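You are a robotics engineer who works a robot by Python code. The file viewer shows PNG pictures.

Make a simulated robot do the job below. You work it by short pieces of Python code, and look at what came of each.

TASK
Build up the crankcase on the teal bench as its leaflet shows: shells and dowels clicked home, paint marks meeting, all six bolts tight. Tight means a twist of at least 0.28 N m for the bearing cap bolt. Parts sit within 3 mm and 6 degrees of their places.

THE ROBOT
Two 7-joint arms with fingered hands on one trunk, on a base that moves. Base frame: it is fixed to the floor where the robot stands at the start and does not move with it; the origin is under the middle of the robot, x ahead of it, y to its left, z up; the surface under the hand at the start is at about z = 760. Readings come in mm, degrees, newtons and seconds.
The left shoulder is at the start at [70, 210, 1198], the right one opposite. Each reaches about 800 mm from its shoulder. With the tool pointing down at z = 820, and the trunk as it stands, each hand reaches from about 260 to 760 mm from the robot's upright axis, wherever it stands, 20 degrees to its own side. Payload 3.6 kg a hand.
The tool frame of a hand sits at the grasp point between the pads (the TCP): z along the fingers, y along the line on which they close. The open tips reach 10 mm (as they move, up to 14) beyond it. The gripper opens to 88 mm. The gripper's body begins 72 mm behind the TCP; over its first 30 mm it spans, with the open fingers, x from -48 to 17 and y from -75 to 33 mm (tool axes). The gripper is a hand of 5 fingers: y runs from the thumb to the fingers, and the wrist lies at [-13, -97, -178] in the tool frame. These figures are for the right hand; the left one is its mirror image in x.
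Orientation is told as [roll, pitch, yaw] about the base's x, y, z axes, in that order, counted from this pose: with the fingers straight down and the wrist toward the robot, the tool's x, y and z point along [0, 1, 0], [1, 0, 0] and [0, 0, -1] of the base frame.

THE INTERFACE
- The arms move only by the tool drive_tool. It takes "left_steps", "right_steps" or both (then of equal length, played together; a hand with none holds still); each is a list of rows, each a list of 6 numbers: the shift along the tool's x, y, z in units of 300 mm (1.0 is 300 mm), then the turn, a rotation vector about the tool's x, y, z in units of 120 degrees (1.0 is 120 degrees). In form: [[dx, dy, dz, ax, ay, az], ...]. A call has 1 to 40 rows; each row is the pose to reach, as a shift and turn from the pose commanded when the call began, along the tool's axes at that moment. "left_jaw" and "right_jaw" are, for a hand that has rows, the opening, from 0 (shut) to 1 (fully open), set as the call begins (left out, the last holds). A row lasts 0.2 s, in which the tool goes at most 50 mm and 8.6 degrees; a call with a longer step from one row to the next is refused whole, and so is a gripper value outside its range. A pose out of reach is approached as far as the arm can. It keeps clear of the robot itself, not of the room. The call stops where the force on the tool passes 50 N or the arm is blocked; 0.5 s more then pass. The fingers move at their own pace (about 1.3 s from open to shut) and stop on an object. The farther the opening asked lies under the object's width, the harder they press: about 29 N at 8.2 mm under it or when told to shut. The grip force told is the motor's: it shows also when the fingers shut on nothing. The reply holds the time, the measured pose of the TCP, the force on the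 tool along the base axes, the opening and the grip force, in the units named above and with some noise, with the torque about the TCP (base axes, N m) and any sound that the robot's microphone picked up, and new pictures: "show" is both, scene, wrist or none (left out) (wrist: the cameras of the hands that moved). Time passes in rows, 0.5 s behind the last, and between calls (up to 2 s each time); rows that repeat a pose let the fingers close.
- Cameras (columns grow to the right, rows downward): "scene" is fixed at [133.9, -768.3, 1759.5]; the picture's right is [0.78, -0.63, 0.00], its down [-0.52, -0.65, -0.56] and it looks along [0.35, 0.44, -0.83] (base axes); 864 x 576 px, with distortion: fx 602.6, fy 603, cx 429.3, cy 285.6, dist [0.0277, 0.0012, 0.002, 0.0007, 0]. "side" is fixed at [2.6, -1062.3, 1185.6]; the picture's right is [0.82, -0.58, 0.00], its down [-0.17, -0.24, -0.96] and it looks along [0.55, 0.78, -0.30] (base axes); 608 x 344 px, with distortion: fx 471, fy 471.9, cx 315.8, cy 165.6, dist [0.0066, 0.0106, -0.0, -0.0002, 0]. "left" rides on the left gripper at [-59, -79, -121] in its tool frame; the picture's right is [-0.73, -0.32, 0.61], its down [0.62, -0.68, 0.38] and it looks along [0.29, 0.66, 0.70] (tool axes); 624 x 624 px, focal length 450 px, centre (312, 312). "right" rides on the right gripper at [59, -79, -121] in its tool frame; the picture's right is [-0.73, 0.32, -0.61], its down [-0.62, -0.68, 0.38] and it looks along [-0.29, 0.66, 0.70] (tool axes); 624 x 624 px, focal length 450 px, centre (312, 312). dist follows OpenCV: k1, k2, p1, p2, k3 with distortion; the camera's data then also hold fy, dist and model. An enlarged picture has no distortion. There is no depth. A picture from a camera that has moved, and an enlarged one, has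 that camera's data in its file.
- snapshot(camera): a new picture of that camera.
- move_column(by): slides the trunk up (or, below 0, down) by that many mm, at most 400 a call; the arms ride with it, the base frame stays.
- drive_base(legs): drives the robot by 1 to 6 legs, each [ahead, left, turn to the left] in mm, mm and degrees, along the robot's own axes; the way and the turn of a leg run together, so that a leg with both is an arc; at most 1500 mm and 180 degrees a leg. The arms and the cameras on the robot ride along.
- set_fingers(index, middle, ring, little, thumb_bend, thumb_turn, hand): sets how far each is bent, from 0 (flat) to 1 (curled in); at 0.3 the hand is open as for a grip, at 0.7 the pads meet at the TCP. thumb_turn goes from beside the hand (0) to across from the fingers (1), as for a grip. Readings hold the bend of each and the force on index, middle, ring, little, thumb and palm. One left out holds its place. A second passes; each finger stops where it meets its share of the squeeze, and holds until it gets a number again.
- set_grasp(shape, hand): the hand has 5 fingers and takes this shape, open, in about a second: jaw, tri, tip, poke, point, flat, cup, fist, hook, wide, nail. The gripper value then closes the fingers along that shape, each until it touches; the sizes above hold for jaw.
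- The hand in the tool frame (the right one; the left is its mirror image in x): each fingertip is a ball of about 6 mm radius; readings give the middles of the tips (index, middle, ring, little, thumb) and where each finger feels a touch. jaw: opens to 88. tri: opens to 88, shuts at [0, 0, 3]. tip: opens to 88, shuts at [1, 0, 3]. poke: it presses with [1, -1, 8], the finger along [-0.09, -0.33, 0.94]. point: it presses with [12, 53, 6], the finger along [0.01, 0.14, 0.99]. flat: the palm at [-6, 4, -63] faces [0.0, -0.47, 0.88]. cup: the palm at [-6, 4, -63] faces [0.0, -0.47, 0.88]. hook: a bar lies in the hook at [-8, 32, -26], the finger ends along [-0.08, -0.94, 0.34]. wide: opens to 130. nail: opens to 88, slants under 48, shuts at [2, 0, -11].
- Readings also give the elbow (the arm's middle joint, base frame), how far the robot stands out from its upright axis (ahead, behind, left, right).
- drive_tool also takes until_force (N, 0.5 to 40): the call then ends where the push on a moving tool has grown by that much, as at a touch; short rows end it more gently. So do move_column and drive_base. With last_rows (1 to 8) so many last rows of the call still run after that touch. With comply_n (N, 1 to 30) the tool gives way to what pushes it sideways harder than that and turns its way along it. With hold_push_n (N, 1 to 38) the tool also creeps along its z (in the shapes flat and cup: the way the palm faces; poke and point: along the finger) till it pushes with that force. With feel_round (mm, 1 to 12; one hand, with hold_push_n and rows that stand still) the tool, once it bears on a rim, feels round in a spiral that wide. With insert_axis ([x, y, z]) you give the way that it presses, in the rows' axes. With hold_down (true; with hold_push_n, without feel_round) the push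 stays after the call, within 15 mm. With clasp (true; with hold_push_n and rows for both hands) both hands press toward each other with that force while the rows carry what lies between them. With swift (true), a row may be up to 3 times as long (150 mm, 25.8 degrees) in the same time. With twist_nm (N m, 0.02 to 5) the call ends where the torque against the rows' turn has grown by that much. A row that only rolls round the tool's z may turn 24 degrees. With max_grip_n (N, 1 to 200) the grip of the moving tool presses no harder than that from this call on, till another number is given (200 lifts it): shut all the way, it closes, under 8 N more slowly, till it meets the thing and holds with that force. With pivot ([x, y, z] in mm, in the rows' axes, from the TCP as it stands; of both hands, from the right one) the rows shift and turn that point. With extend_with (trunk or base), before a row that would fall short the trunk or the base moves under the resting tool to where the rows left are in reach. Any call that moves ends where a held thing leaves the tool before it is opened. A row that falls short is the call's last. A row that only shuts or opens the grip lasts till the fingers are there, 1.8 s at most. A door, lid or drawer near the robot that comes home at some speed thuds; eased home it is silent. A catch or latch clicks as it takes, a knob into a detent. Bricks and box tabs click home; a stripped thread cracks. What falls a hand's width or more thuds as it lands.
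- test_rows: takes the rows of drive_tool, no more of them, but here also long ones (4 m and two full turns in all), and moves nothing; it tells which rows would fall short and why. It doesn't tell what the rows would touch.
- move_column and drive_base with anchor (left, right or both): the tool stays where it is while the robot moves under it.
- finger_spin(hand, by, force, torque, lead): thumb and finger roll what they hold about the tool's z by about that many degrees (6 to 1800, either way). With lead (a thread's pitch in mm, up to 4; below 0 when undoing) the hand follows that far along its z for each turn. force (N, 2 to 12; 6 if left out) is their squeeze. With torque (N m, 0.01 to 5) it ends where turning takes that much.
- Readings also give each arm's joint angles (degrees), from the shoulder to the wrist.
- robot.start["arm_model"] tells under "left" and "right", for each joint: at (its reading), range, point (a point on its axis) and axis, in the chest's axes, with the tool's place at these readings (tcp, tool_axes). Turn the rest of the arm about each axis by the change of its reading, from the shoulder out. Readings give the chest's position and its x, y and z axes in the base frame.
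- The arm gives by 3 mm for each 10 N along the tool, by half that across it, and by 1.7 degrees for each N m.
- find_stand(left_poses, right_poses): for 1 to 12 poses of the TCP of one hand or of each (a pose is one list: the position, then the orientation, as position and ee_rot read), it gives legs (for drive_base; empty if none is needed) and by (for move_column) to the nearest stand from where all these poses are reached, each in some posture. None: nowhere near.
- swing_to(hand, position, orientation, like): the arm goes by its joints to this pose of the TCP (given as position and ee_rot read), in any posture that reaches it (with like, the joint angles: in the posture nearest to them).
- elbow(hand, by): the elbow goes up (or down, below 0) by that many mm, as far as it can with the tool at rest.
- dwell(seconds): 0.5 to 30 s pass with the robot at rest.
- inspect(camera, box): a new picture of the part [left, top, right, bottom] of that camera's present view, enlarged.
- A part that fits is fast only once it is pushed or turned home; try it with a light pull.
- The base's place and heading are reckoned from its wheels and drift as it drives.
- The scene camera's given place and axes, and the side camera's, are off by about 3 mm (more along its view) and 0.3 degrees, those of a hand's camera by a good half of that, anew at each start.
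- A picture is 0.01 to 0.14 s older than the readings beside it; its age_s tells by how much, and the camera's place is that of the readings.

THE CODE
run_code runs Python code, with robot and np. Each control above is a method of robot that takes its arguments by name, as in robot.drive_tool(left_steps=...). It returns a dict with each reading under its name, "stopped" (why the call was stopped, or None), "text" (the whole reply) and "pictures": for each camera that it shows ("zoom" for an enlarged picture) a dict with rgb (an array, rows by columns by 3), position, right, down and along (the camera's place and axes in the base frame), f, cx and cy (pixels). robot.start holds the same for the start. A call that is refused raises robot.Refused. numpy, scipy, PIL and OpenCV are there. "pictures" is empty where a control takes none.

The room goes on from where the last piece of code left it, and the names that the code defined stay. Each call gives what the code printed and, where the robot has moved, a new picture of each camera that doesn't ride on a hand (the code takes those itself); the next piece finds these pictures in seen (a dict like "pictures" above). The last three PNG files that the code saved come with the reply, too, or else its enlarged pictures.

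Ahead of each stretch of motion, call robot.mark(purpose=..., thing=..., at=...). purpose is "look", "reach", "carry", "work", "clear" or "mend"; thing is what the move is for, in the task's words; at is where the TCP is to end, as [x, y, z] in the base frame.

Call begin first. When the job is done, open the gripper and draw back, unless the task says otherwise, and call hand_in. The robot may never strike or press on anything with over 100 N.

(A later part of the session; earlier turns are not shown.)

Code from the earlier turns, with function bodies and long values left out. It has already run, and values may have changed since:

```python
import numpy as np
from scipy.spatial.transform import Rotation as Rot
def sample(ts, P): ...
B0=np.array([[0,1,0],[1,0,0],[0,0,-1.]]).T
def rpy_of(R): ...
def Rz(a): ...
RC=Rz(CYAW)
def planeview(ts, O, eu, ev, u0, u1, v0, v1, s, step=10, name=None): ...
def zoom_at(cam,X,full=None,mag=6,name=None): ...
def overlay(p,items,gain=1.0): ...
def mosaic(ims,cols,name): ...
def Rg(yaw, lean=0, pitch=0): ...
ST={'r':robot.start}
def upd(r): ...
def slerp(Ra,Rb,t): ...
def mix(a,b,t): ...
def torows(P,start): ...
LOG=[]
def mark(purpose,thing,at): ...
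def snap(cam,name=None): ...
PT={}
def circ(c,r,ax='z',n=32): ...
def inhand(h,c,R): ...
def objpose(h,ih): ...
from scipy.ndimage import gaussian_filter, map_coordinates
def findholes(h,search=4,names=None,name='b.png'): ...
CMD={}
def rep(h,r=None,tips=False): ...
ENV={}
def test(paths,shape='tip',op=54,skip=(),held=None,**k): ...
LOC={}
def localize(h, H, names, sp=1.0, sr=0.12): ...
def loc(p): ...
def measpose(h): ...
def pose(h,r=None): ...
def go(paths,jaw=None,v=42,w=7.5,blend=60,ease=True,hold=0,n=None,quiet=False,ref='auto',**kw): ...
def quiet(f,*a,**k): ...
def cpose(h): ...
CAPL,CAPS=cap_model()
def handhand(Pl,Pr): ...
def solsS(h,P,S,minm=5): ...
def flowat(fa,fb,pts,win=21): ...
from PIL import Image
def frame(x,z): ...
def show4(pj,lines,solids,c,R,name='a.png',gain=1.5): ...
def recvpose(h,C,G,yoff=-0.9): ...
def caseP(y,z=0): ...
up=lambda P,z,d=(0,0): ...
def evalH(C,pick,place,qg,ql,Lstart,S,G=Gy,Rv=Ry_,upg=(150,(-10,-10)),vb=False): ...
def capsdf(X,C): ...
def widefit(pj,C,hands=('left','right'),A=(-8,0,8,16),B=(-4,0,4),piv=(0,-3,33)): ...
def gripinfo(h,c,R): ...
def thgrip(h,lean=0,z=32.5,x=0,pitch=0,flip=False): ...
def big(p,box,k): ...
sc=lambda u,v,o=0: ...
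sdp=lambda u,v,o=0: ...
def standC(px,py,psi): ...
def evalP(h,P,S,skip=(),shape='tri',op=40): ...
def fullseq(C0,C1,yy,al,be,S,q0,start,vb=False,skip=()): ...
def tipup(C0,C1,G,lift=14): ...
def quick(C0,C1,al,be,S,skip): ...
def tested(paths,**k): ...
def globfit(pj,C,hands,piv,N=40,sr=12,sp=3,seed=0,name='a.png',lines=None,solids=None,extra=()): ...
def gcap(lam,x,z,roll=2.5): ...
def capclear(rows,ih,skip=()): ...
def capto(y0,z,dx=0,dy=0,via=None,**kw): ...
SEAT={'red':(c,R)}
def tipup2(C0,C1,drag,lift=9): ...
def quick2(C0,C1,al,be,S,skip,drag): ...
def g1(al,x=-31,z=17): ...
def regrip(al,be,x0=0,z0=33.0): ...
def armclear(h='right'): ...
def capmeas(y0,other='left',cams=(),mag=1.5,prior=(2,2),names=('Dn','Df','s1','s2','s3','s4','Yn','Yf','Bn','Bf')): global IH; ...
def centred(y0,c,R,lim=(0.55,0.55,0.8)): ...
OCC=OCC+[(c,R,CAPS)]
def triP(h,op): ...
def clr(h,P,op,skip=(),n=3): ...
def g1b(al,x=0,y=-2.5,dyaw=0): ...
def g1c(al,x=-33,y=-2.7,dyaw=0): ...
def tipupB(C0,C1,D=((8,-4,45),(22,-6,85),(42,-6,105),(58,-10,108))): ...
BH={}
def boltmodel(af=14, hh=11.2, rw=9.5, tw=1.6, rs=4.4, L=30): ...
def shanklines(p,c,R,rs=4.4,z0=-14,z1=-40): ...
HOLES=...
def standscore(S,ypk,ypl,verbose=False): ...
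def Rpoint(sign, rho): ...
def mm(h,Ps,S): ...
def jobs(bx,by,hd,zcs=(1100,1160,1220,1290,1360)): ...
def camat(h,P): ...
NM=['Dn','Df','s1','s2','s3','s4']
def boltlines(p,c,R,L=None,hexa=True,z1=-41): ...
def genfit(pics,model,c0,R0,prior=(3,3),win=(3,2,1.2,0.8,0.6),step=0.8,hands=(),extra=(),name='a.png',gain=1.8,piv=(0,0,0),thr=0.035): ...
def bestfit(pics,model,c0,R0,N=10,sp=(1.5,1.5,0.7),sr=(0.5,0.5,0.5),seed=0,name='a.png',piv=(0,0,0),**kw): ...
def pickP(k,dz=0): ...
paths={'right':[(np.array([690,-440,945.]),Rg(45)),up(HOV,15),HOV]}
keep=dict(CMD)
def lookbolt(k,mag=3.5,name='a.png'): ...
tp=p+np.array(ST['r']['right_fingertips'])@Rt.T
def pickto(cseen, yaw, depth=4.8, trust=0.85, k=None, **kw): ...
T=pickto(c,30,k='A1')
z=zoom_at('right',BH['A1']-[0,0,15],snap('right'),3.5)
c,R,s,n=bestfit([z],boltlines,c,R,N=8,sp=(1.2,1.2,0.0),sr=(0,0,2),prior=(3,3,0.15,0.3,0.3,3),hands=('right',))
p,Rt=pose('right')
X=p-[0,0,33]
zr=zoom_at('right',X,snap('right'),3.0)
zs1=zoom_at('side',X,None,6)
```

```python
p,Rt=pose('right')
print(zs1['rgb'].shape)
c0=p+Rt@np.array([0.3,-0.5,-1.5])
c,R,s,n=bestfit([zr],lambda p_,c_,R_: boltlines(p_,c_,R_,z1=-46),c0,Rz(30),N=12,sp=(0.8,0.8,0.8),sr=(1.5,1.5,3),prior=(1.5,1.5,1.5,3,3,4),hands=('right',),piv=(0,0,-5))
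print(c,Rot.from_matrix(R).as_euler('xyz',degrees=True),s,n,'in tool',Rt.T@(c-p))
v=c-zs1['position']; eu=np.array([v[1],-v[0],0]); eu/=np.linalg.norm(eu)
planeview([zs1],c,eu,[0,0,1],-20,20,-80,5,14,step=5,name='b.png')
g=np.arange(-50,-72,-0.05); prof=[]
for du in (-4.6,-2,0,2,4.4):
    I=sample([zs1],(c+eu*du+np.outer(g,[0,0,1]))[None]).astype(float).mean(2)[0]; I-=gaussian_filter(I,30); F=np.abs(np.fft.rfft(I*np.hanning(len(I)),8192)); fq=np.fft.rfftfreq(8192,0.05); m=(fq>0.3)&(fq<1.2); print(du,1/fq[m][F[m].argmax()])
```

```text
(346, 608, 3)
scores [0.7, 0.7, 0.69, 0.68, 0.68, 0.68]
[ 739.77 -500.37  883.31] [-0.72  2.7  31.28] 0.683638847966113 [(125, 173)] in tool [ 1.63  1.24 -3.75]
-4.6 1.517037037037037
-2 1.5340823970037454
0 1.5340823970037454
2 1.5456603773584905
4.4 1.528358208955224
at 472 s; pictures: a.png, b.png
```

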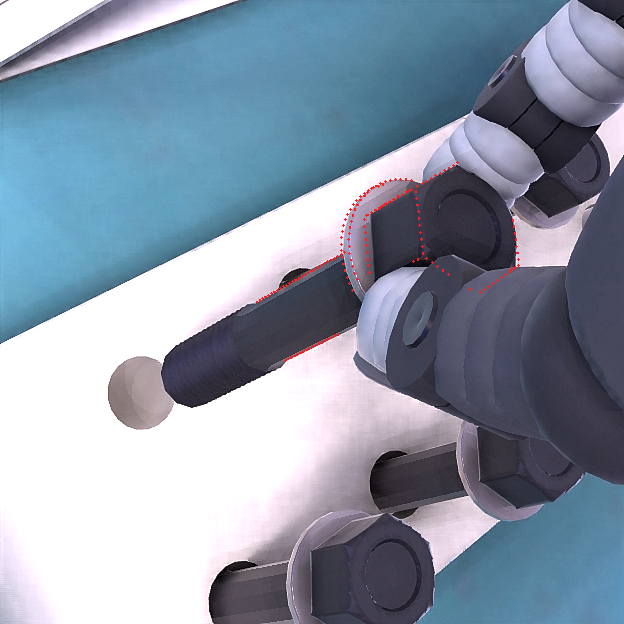

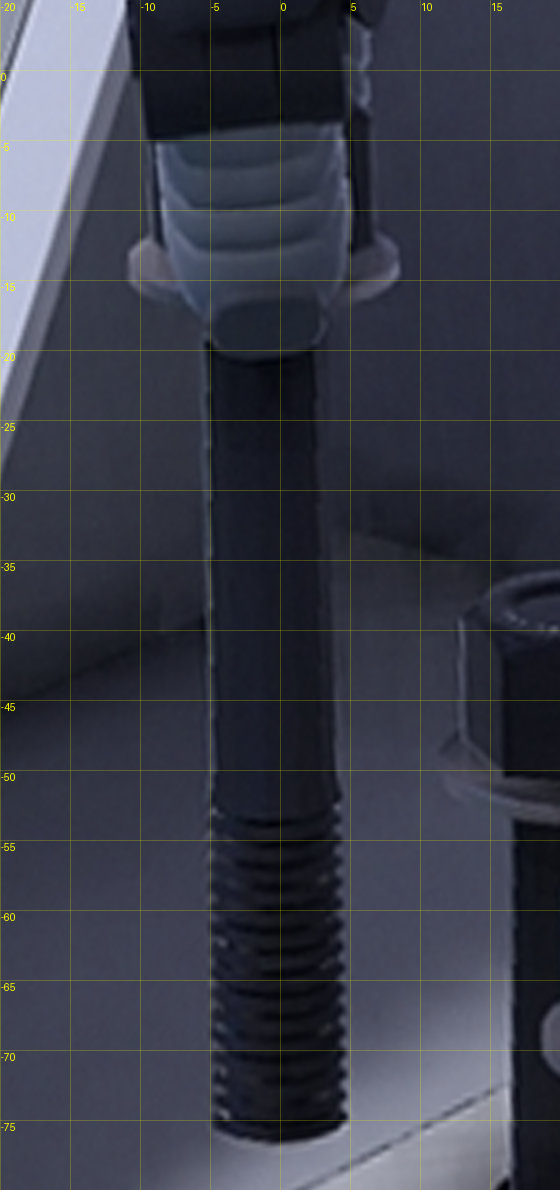

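```python
BLEN=72.8
def boltfull(p,c,R,hexa=True):
    ln,so=boltmodel(L=60)
    out=(ln[:8] if hexa else [])+ln[8:]+shanklines(p,c,R,4.4,-13.5,-49.5)+shanklines(p,c,R,4.72,-51,-72.2)+[circ([0,0,-BLEN],4.55)]
    return out,so
boltround=lambda p,c,R: boltfull(p,c,R,False)
IHB=(np.array([0.4,-0.5,-1.8]),Rg(30).T@Rz(30))
YPL=102
def boltT(k,h,ih=None,dxy=(0,0),yaw=None):
    # tool pose that puts the bolt upright with its tip h over the cap's top
    ih=ih or IHB; Rt=Rg(yaw or YPL); a=Rt@ih[1][:,2]; ax=np.cross(a,[0,0,1.]); s=np.linalg.norm(ax)
    if s>1e-6: Rt=Rot.from_rotvec(ax/s*np.arcsin(s)).as_matrix()@Rt
    return HOLES[k]+[dxy[0],dxy[1],h+BLEN]-Rt@ih[0],Rt
def carrypath(k,h=6):
    p,Rt=pose('right'); T=boltT(k,h)
    return [(np.array([min(p[0]-25,715),p[1]+25,max(p[2]+35,925)]),Rg(36)),(np.array([T[0][0]+45,min(T[0][1]-90,-230),1062.]),Rg(88)),up(T,13),T]
ENV.pop('bA1')
wp=carrypath('Yf')
held=np.array([[0,0,z,6] for z in (20,35,50,66)],float)
P=test({'right':wp},shape='tip',op=14,held={'right':held},v=40,w=7,blend=50)
print(min(handhand(pose('left'),q) for q in P['right']))
print(OCC[0][0] if OCC else None,len(OCC))
```

```text
16 rows: ['every row is in reach']
right hand clearance {'capB': (21.3, 12, (0, 0, 66)), 'crankin': (11.0, 15, (0, 0, 66)), 'capY': (4.7, 15, (0, 0, 66))} 
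   arm (min,max over elbow, row) {} 
   margins [40, 38, 36, 34, 32, 32, 32, 32, 32, 33, 33, 34, 35, 34, 33, 34]
139.97562542742128
[492.28 -93.25 928.74] 3
at 472 s; pictures: scene, side
```

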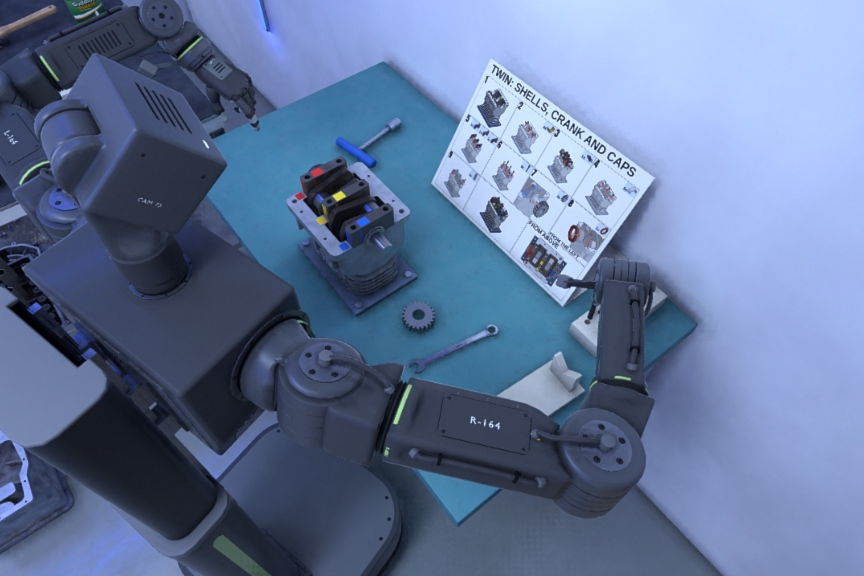

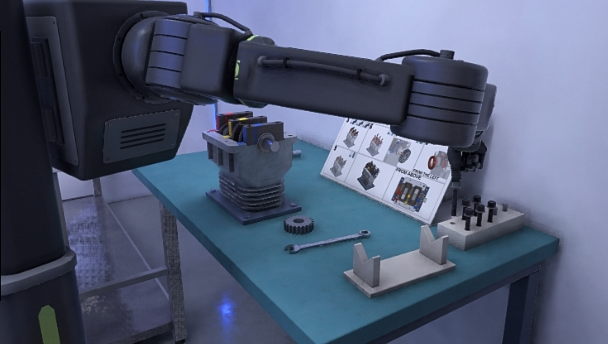

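```python
DONE=[]
def locboth(hs=('right','left'),verbose=False):
    for h in hs:
        names=NM+['t'+k for k in HOLES if k not in DONE]
        H=quiet(findholes,h,search=4.5,names=names,name='_t.png'); ok=[k for k in H if H[k][2]>(6.0 if k[0]=='t' else 9.5)]
        if len(ok)>=3:
            m=np.median([H[k][1]-PT[k] for k in ok],0); ok=[k for k in ok if np.linalg.norm(H[k][1]-PT[k]-m)<1.4]
        if len(ok)>=2:
            if verbose: localize(h,H,ok,sp=1.5,sr=0.15)
            else: quiet(localize,h,H,ok,sp=1.5,sr=0.15)
            print(h,ok,LOC[h][2].round(1))
        else: print(h,'NOT localized',{k:round(v[2],1) for k,v in H.items()})
def capsolids(): return [(SEAT[k][0],SEAT[k][1],CAPS) for k in SEAT]
def boltmeas(k,N=10,sr=(2,2,2),hexa=True):
    global IHB
    locboth(); c0,R0=objpose('right',IHB); X=c0-R0[:,2]*38
    pics=[loc(zoom_at('right',X,snap('right'),2.8))]; fl=snap('left'); pics.append(loc(zoom_at('left',X,fl,float(np.clip(np.linalg.norm(X-fl['position'])/75,2,6)))))
    c,R,s,n=bestfit(pics,boltfull if hexa else boltround,c0,R0,N=N,sp=(0.8,0.8,0.8),sr=sr,prior=(2,2,2,4,4,5),hands=('right',),piv=(0,0,-5),extra=capsolids())
    IHB=inhand('right',c,R); tip=c-R[:,2]*BLEN; d=(tip-HOLES[k])@RC; a=R[:,2]@RC
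    print('score',round(s,2),n,'TIP-hole',d.round(2),'head-hole',((c-HOLES[k])@RC).round(2),'tilt',np.degrees(a[:2]).round(2),'in tool',IHB[0].round(1),np.degrees(IHB[1][:2,2]).round(1)); return c,R,d,pics
print(SEAT['red'])
mark('carry','bearing cap bolt',boltT('Yf',-50)[0])
r=go({'right':wp},v=40,w=7,blend=50)
rep('right',tips=True)
c,R,d,pics=boltmeas('Yf')
```

```text
(array([493.89, -18.96, 928.38]), array([[ 1.  ,  0.02, -0.  ],
       [-0.02,  1.  , -0.  ],
       [ 0.  ,  0.  ,  1.  ]]))
t=476.1 right p=[ 526.12  -94.28 1044.09] rpy=[  0.13  -0.15 102.01] F=[-0.7 -0.7 -0.5] T=[0.03 0.01 0.01] w=7.3 g=12.3 ff=[11.5, 0.0, 0.0, 0.0, 11.6, 0.1] q=[92.8, 19.7, -77.5, 95.1, 101.5, -66.6, -12.1] cz=1134.0
   err [-0.38 -0.73 -1.08] 0.19 meas-cmd [-0.5  -0.99 -1.47] 0.26 rows 16
t=476.1 right p=[ 526.12  -94.28 1044.09] rpy=[  0.13  -0.15 102.01] F=[-0.7 -0.7 -0.5] T=[0.03 0.01 0.01] w=7.3 g=12.3 ff=[11.5, 0.0, 0.0, 0.0, 11.6, 0.1] q=[92.8, 19.7, -77.5, 95.1, 101.5, -66.6, -12.1] cz=1134.0
  tips [[-0.5, 9.9, 4.0], [-7.7, -2.3, -48.9], [-21.8, -3.3, -55.0], [-31.3, -4.9, -59.2], [0.5, -10.9, 3.1]] bend [0.65, 1.0, 1.0, 1.0, 0.67, 1.0]
right ['Dn', 's1', 's3', 's4', 'tYn', 'tBf', 'tRn', 'tRf'] [-0.2  1.5  1.2]
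left ['Dn', 's1', 's2', 'tYn', 'tYf', 'tBn', 'tBf', 'tRn', 'tRf'] [-3.9  2.4 -0.4]
scores [0.7, 0.69, 0.69, 0.68, 0.6, 0.6]
score 0.71 [(190, 271), (206, 280)] TIP-hole [-0.56  0.9   5.08] head-hole [-2.46  3.3  77.82] tilt [-1.5   1.89] in tool [ 2.   2.7 -1.7] [1.2 2.4]
at 476 s; pictures: scene, side, _t.png, a.png
```

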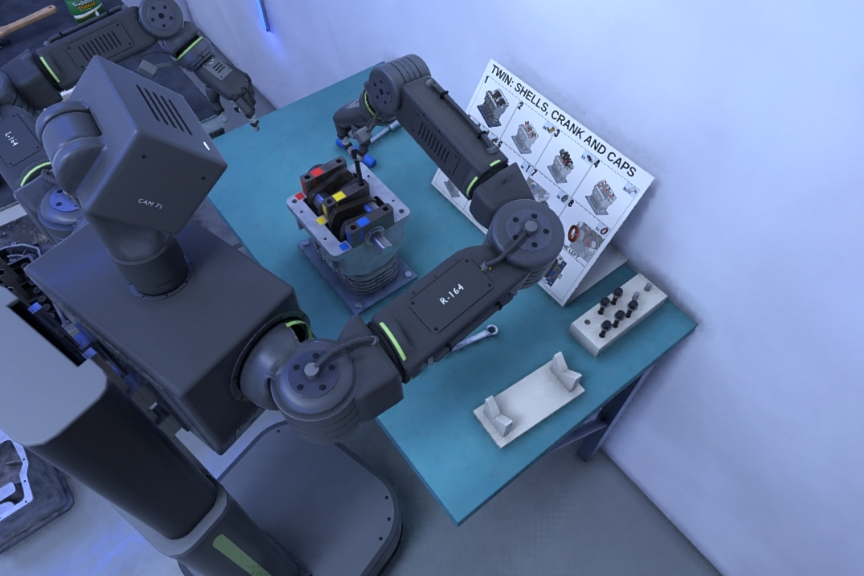

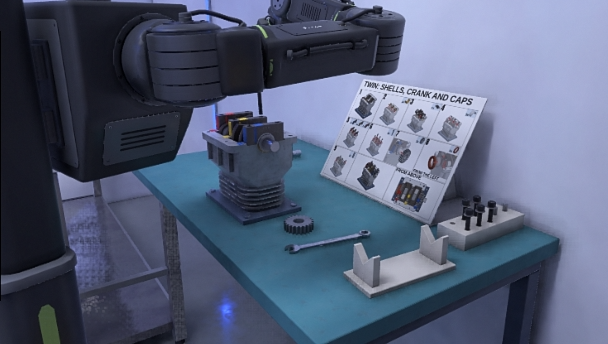

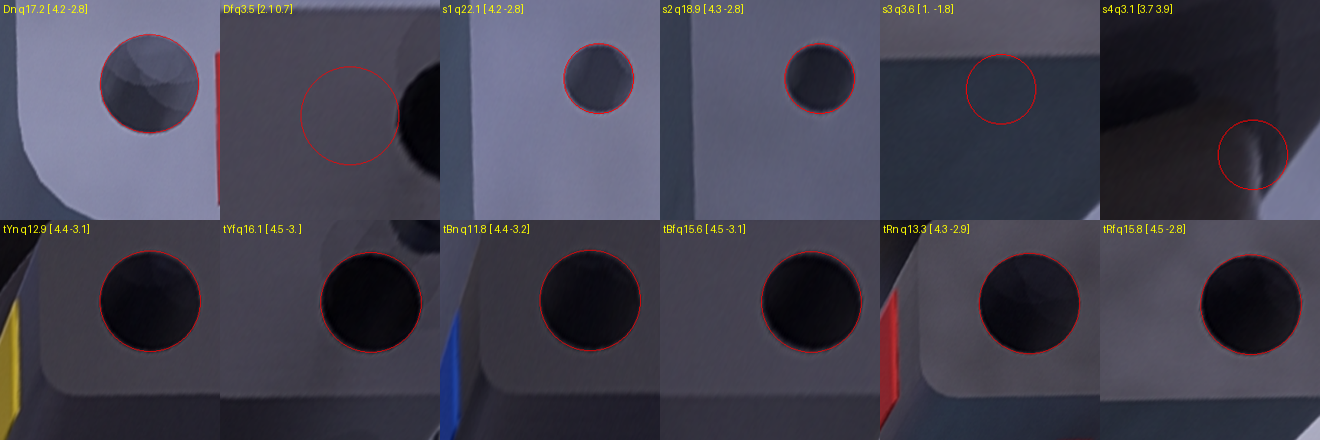

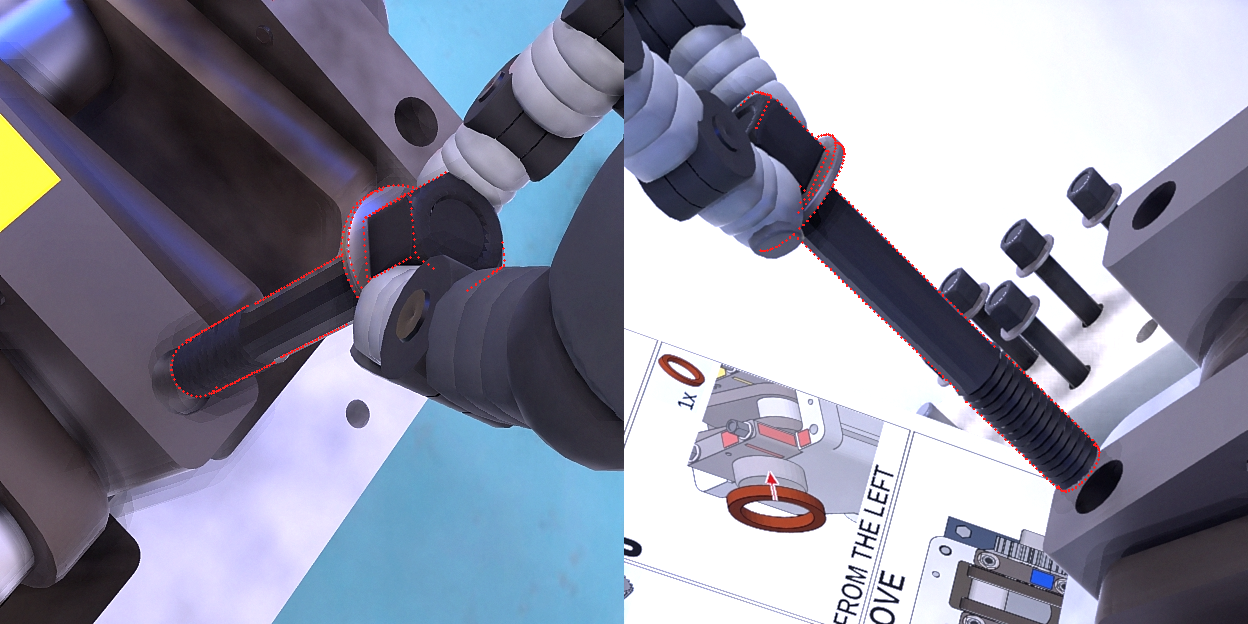

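```python
T=boltT('Yf',1.5)
r=go({'right':[T]},v=4,w=1.5,ref='meas',until_force=3)
c,R,d,pics=boltmeas('Yf',N=6)
```

```text
t=477.2 right p=[ 529.03  -97.59 1041.11] rpy=[  1.15  -2.09 102.08] F=[-0.4  0.3 -2. ] T=[-0.01  0.02  0.01] w=8.0 g=12.3 ff=[12.3, 0.0, 0.0, 0.1, 12.3, 0.0] q=[91.3, 21.0, -76.7, 95.4, 102.2, -65.6, -13.3] cz=1134.0
   err [ 0.4  -1.35  0.53] 0.31 meas-cmd [ 0.43 -0.68 -0.08] 0.22 rows 4
right ['Dn', 's1', 's3', 's4', 'tYn', 'tBf', 'tRn', 'tRf'] [-0.5  1.4  0.5]
left ['Dn', 's1', 's2', 'tYn', 'tYf', 'tBn', 'tBf', 'tRn', 'tRf'] [-3.8  2.4 -0.4]
scores [0.72, 0.71, 0.71, 0.71, 0.71, 0.66]
score 0.71 [(186, 268), (208, 279)] TIP-hole [-0.65 -0.27  2.56] head-hole [-0.11 -0.93 75.35] tilt [ 0.42 -0.52] in tool [ 2.5  2.1 -2. ] [0.9 1.4]
at 477 s; pictures: scene, side, _t.png, a.png
```

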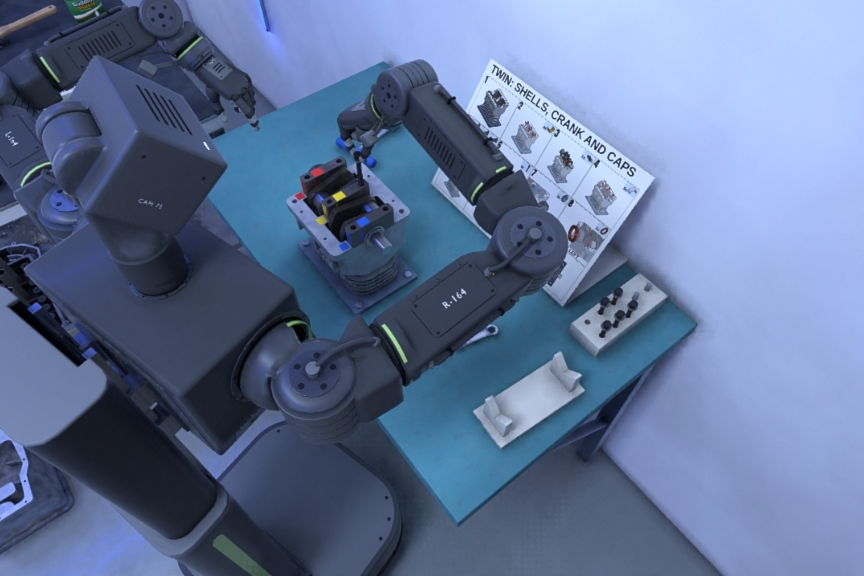

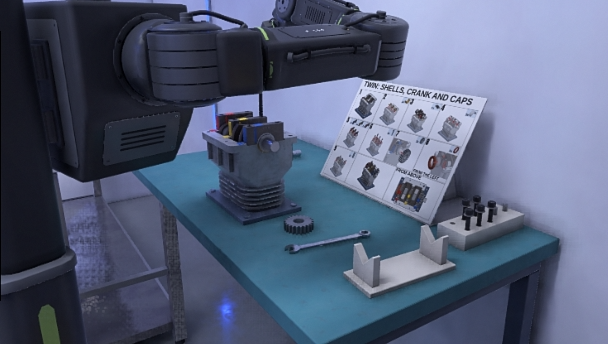

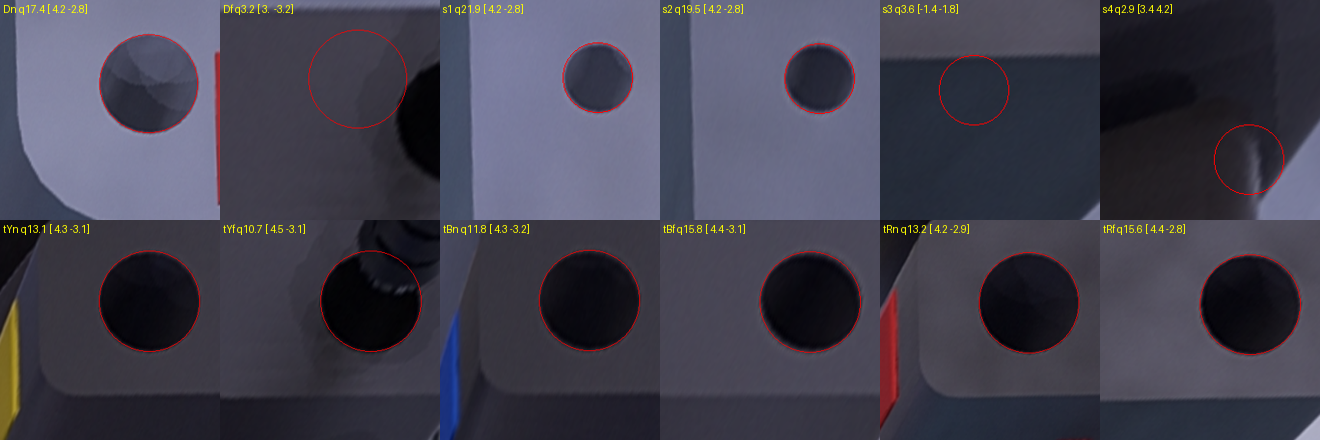

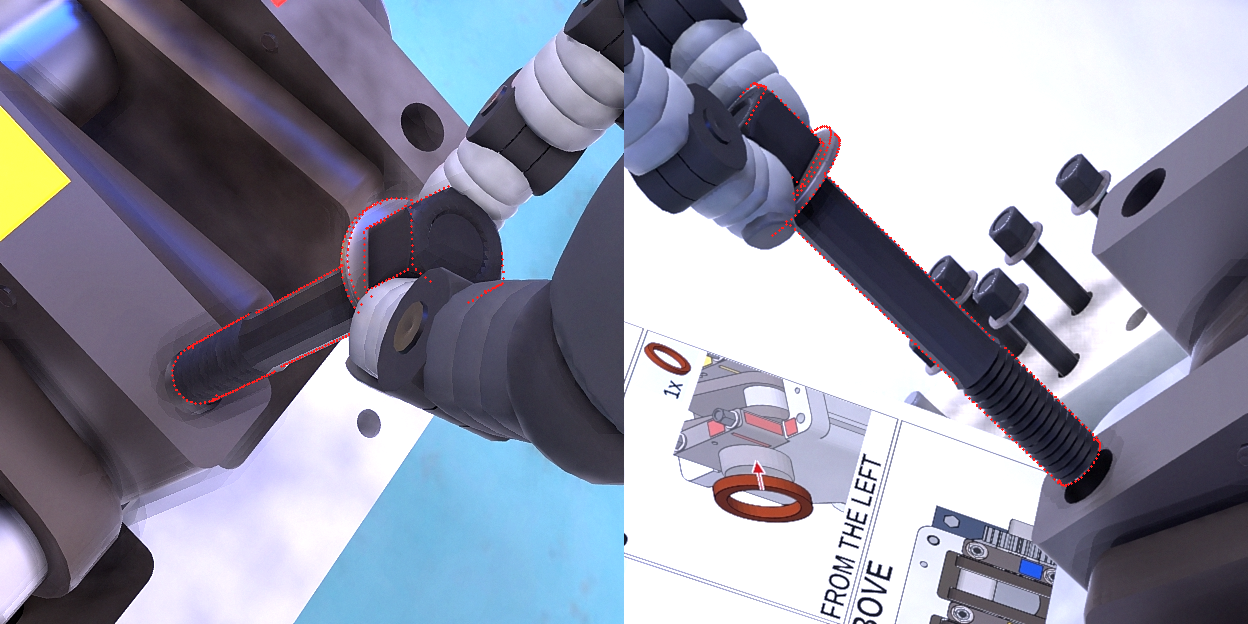

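```python
def goP(h,poses,jaw=None,start=None,quiet=False,**kw):
    if h not in CMD: CMD[h]=measpose(h)
    rows=torows(poses,start or pose(h))
    if jaw is not None: kw[h+'_jaw']=float(jaw)
    r=upd(robot.drive_tool(**{h+'_steps':rows},**kw)); LOG.append(r['text'])
    row=np.array(rows[-1]); pc,Rc=CMD[h]
    CMD[h]=(pc+Rc@row[:3]*300,Rc@Rot.from_rotvec(np.radians(row[3:]*120)).as_matrix()); m=measpose(h)
    if r.get('stopped') or 'hold_push_n' in kw or 'comply_n' in kw: CMD[h]=m
    elif np.linalg.norm(r[h+'_force'])<2.5 and np.linalg.norm(m[0]-CMD[h][0])<4: CMD[h]=mix(CMD[h],m,0.25)
    if not quiet: rep(h)
    return r
def feedrows(k,hs):
    out=[]
    for h in hs:
        p,Rt=boltT(k,h); u=float(np.clip((-h-6)/28,0,1)); R1=slerp(Rt,Rg(YPL),u)
        out.append((HOLES[k]+[0,0,h+BLEN]-R1@IHB[0],R1))
    return out
hs=[2.0,1.0,-0.2,-1.5,-3,-6,-11,-16,-21,-26,-31,-35,-37.5]+list(np.arange(-39,-58,-1.5))
p0_=pose('right')[0]
r=goP('right',feedrows('Yf',hs),until_force=3)
rep('right',tips=True); print('went',pose('right')[0]-p0_)
def headmeas(k,hguess,N=8,name='a.png',mag=4.0):
    locboth(); c0=HOLES[k]+[0,0,hguess+BLEN]; X=c0-[0,0,12]
    pics=[loc(zoom_at('right',X,snap('right'),mag))]; fl=snap('left'); pics.append(loc(zoom_at('left',X,fl,6)))
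    def model(p,c,R):
        ln,so=boltmodel(L=60); top=(c-HOLES[k])[2]
        return ln[8:]+(shanklines(p,c,R,4.4,-13.5,-top+0.5) if top>15.5 else []),so
    c,R,s,n=bestfit(pics,model,c0,np.eye(3),N=N,sp=(0.3,0.3,1.5),sr=(0.2,0.2,0),prior=(1,1,4,1,1,0.1),hands=('right',),name=name,extra=capsolids())
    d=(c-HOLES[k])@RC; p,Rt=pose('right'); print('score',round(s,2),n,'head-hole',d.round(2),'GAP under washer',round(d[2]-12.8,2),'in tool',(Rt.T@(c-p)).round(1)); return c,R,pics
c,R,pics=headmeas('Yf',2.56+(pose('right')[0]-p0_)[2])
```

```text
t=483.2 right p=[529.53 -96.61 985.64] rpy=[  0.26  -0.5  102.03] F=[-0.8 -0.7  1. ] T=[ 0.05  0.01 -0.02] w=7.9 g=12.6 ff=[11.9, 0.1, 0.0, 0.1, 12.3, 0.0] q=[85.9, 21.2, -80.8, 97.1, 95.6, -61.4, -13.6] cz=1139.3
   >> stopped in row 26 (right hand): the force on the tool changed by as much as was asked; the commanded pose now lies on the row's line, as far along as the tool got
t=483.2 right p=[529.53 -96.61 985.64] rpy=[  0.26  -0.5  102.03] F=[-0.8 -0.7  1. ] T=[ 0.05  0.01 -0.02] w=7.9 g=12.6 ff=[11.9, 0.1, 0.0, 0.1, 12.3, 0.0] q=[85.9, 21.2, -80.8, 97.1, 95.6, -61.4, -13.6] cz=1139.3
  tips [[0.7, 9.6, 3.2], [-7.7, -2.3, -48.9], [-21.8, -3.3, -55.0], [-31.3, -4.9, -59.2], [0.2, -11.1, 2.5]] bend [0.66, 1.0, 1.0, 1.0, 0.66, 1.0]
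   >> stopped in row 26 (right hand): the force on the tool changed by as much as was asked; the commanded pose now lies on the row's line, as far along as the tool got
went [  0.67  -0.11 -55.73]
right ['Dn', 's1', 's4', 'tYn', 'tRn'] [-0.5  0.9 -1.4]
left ['Dn', 's1', 's2', 'tYn', 'tYf', 'tBn', 'tBf', 'tRn', 'tRf'] [-3.9  2.4 -0.4]
scores [0.75, 0.75, 0.74, 0.55, 0.53, 0.53]
score 0.75 [(52, 52), (42, 63)] head-hole [ 0.22 -0.18 18.42] GAP under washer 5.62 in tool [ 2.2  1.9 -1.7]
at 483 s; pictures: scene, side, _t.png, a.png
```

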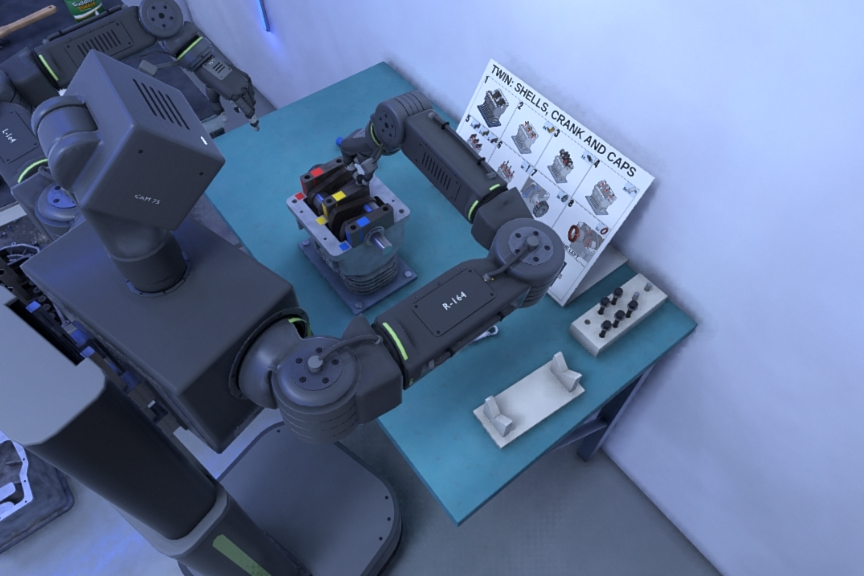

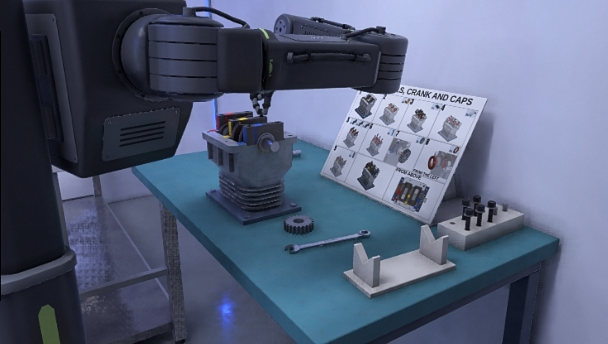

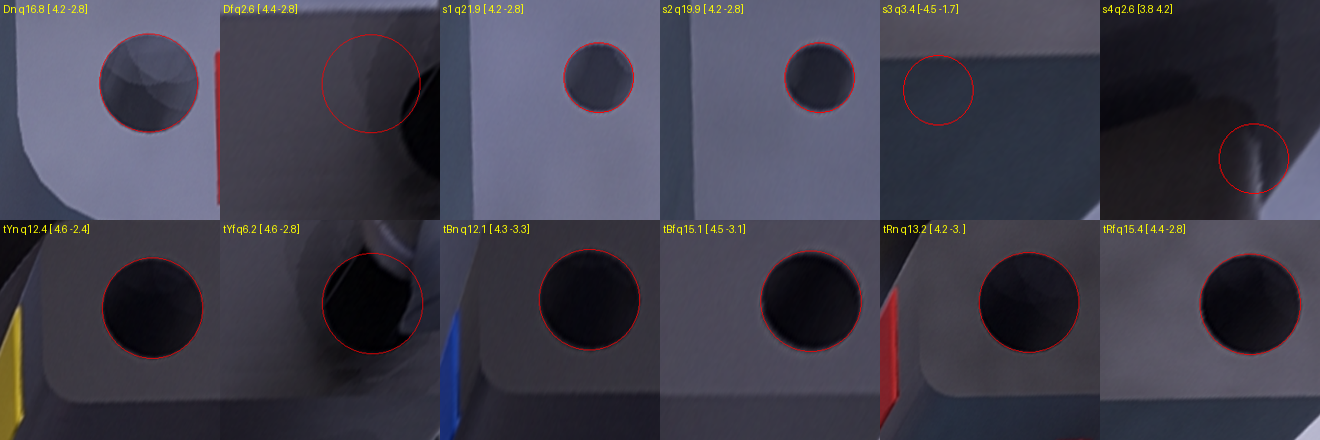

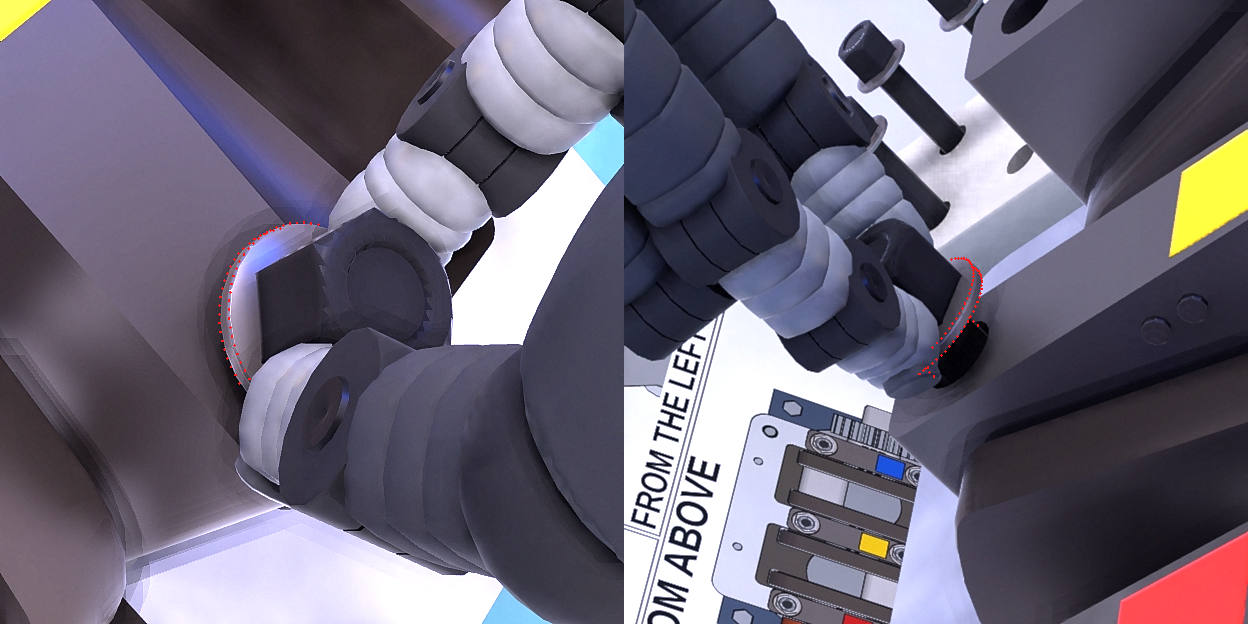

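```python
mark('work','bearing cap bolt',pose('right')[0]-[0,0,5.6])
def spin(**kw):
    keep=dict(CMD); r=upd(robot.finger_spin(hand='right',**kw)); LOG.append(r['text']); CMD.pop('right',None); rep('right',tips=True); return r
r=spin(by=540,lead=1.5,force=6,torque=0.35)
c,R,pics=headmeas('Yf',-60+3.4)
```

```text
t=507.6 right p=[528.89 -95.39 981.86] rpy=[  0.26  -0.52 102.08] F=[-0.6  0.5  0.6] T=[ 0.   -0.05  0.  ] w=14.6 g=0.0 ff=[0.0, 0.0, 0.0, 0.0, 0.0, 0.0] q=[85.7, 21.2, -81.0, 97.2, 95.3, -61.2, -13.6] cz=1139.3
  tips [[4.5, 14.3, 4.3], [-6.9, -1.6, -41.8], [-21.6, -4.8, -49.5], [-30.7, -5.6, -54.0], [-4.6, -13.2, 3.4]] bend [0.62, 0.95, 0.97, 0.98, 0.66, 1.0]
   >> fingers rolled: 538.0
   >> strokes: 12
right ['Dn', 's1', 's4', 'tYn', 'tBf', 'tRn'] [ 0.3  0.7 -0.1]
left ['Dn', 's1', 's2', 'tYn', 'tBn', 'tBf', 'tRn', 'tRf'] [-3.9  2.5 -0.3]
scores [0.72, 0.72, 0.72, 0.72, 0.71, 0.7]
score 0.72 [(52, 54), (31, 52)] head-hole [ 0.06 -0.33 15.7 ] GAP under washer 2.9 in tool [ 2.4  1.2 -1.8]
at 508 s; pictures: scene, side, _t.png, a.png
```

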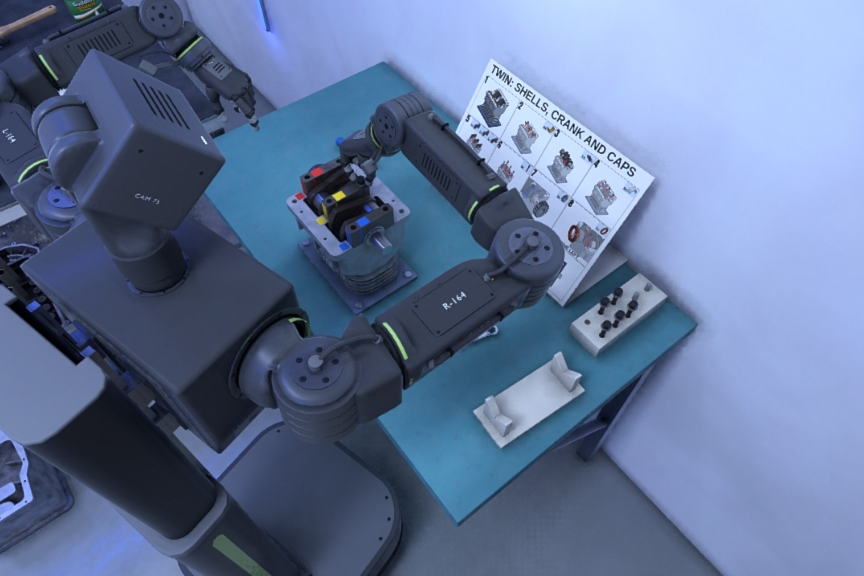

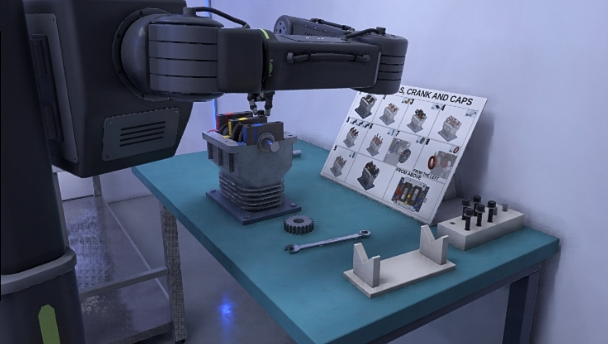

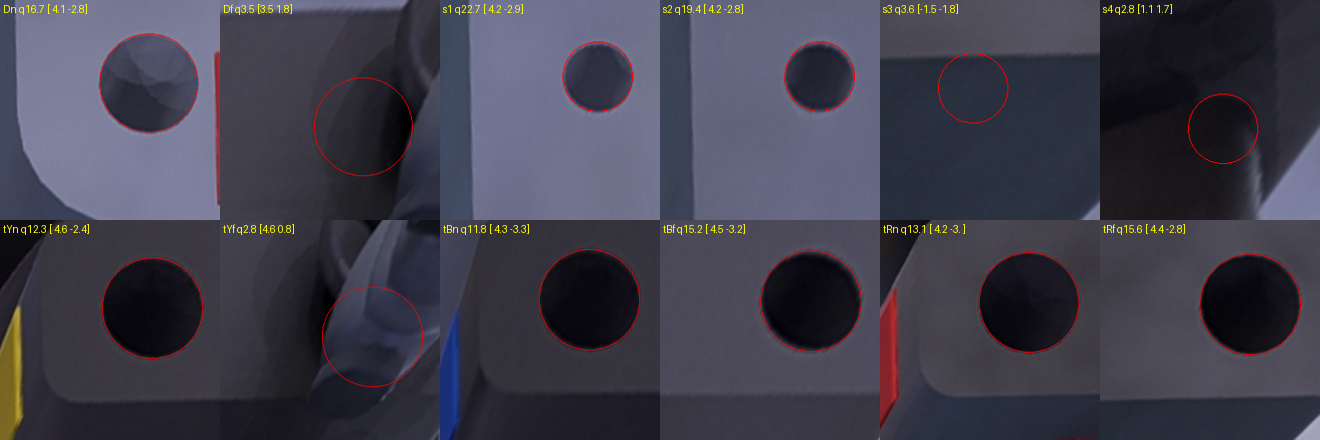

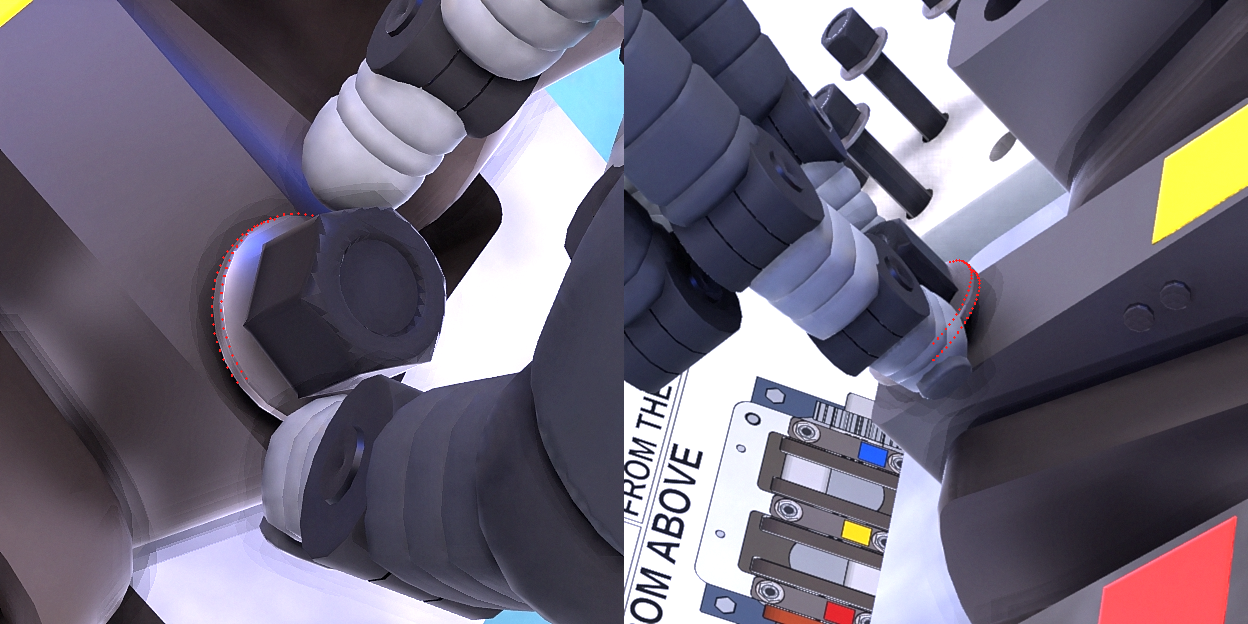

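```python
r=spin(by=900,lead=1.6,force=6,torque=0.36)
print(r['text'])
c,R,pics=headmeas('Yf',-60+0.3)
```

```text
t=573.2 right p=[523.12 -92.46 980.54] rpy=[ 0.24 -0.11  1.72] F=[ 2.6 -0.1 -0.4] T=[0.   0.02 0.  ] w=18.4 g=0.1 ff=[1.9, 0.0, 0.1, 0.1, 0.0, 0.0] q=[116.3, 0.0, -109.8, 104.1, 76.9, -80.8, 118.1] cz=1139.9
  tips [[0.1, 14.5, 3.2], [-7.6, -3.0, -40.0], [-20.6, -6.7, -46.6], [-29.9, -6.9, -52.0], [-0.4, -15.7, 2.2]] bend [0.61, 0.93, 0.95, 0.96, 0.62, 1.0]
   >> fingers rolled: 900.0
   >> strokes: 17
clock: 573.2
left_position: [416.3, 152.4, 1009.3]
left_ee_rot: [0.1, -4.8, -62.6]
left_force: [-0.5, -0.1, 0.1]
left_mean force: [-0.04, 0.07, 0.03]
left_torque: [0.0, -0.02, 0.0]
left_gripper_width: 57.4
left_finger_force: 0.2
left_shape: tip
left_bend: [0.43, 0.93, 0.95, 0.96, 0.43, 1.0]
left_finger forces: [0.0, 0.1, 0.1, 0.0, 0.1, 0.0]
left_fingertips: [[0.4, 35.4, 3.4], [6.6, -2.9, -39.9], [21.0, -5.4, -47.2], [31.0, -7.3, -51.1], [0.0, -35.5, 1.7]]
left_joint angles: [87.5, 85.5, -79.9, 105.2, 127.6, -75.3, -60.9]
left_elbow: [81.2, 246.1, 1142.4]
right_position: [518.6, -78.9, 981.4]
right_ee_rot: [0.2, -0.2, 2.8]
right_force: [2.6, -0.1, -0.4]
right_mean force: [1.38, 3.38, -0.17]
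right_torque: [0.0, 0.02, 0.0]
right_gripper_width: 18.4
right_finger_force: 0.1
right_shape: tip
right_bend: [0.61, 0.93, 0.95, 0.96, 0.62, 1.0]
right_finger forces: [1.9, 0.0, 0.1, 0.1, 0.0, 0.0]
right_fingertips: [[0.1, 14.5, 3.2], [-7.6, -3.0, -40.0], [-20.6, -6.7, -46.6], [-29.9, -6.9, -52.0], [-0.4, -15.7, 2.2]]
right_touch: [[-0.4, 11.2, 3.3], -, -, -, -]
right_joint angles: [116.3, 0.0, -109.8, 104.1, 76.9, -80.8, 118.1]
right_elbow: [488.3, -365.4, 1264.7]
trunk travel left (down, up): [-675.0, 265.0]
robot x, y, heading: [104.2, -278.9, 15.6]
stands out: [493.0, 267.0, 576.0, 269.0]
chest position: [106.0, -278.9, 1139.9]
chest axes: [[0.9631, 0.269, -0.0028], [-0.269, 0.9631, -0.0017], [0.0022, 0.0024, 1.0]]
fingers rolled: 900.0
strokes: 17
right ['s3', 'tYn', 'tBf', 'tRf'] [-3.1  2.6  0.3]
left ['Dn', 's1', 's2', 'tYn', 'tBn', 'tBf', 'tRn', 'tRf'] [-3.7  2.4 -0.4]
scores [0.68, 0.58, 0.56, 0.56, 0.56, 0.55]
score 0.68 [(23, 29), (30, 39)] head-hole [-0.11  0.43 12.31] GAP under washer -0.49 in tool [-3.6  6.  -0.5]
at 573 s; pictures: scene, side, _t.png, a.png
```

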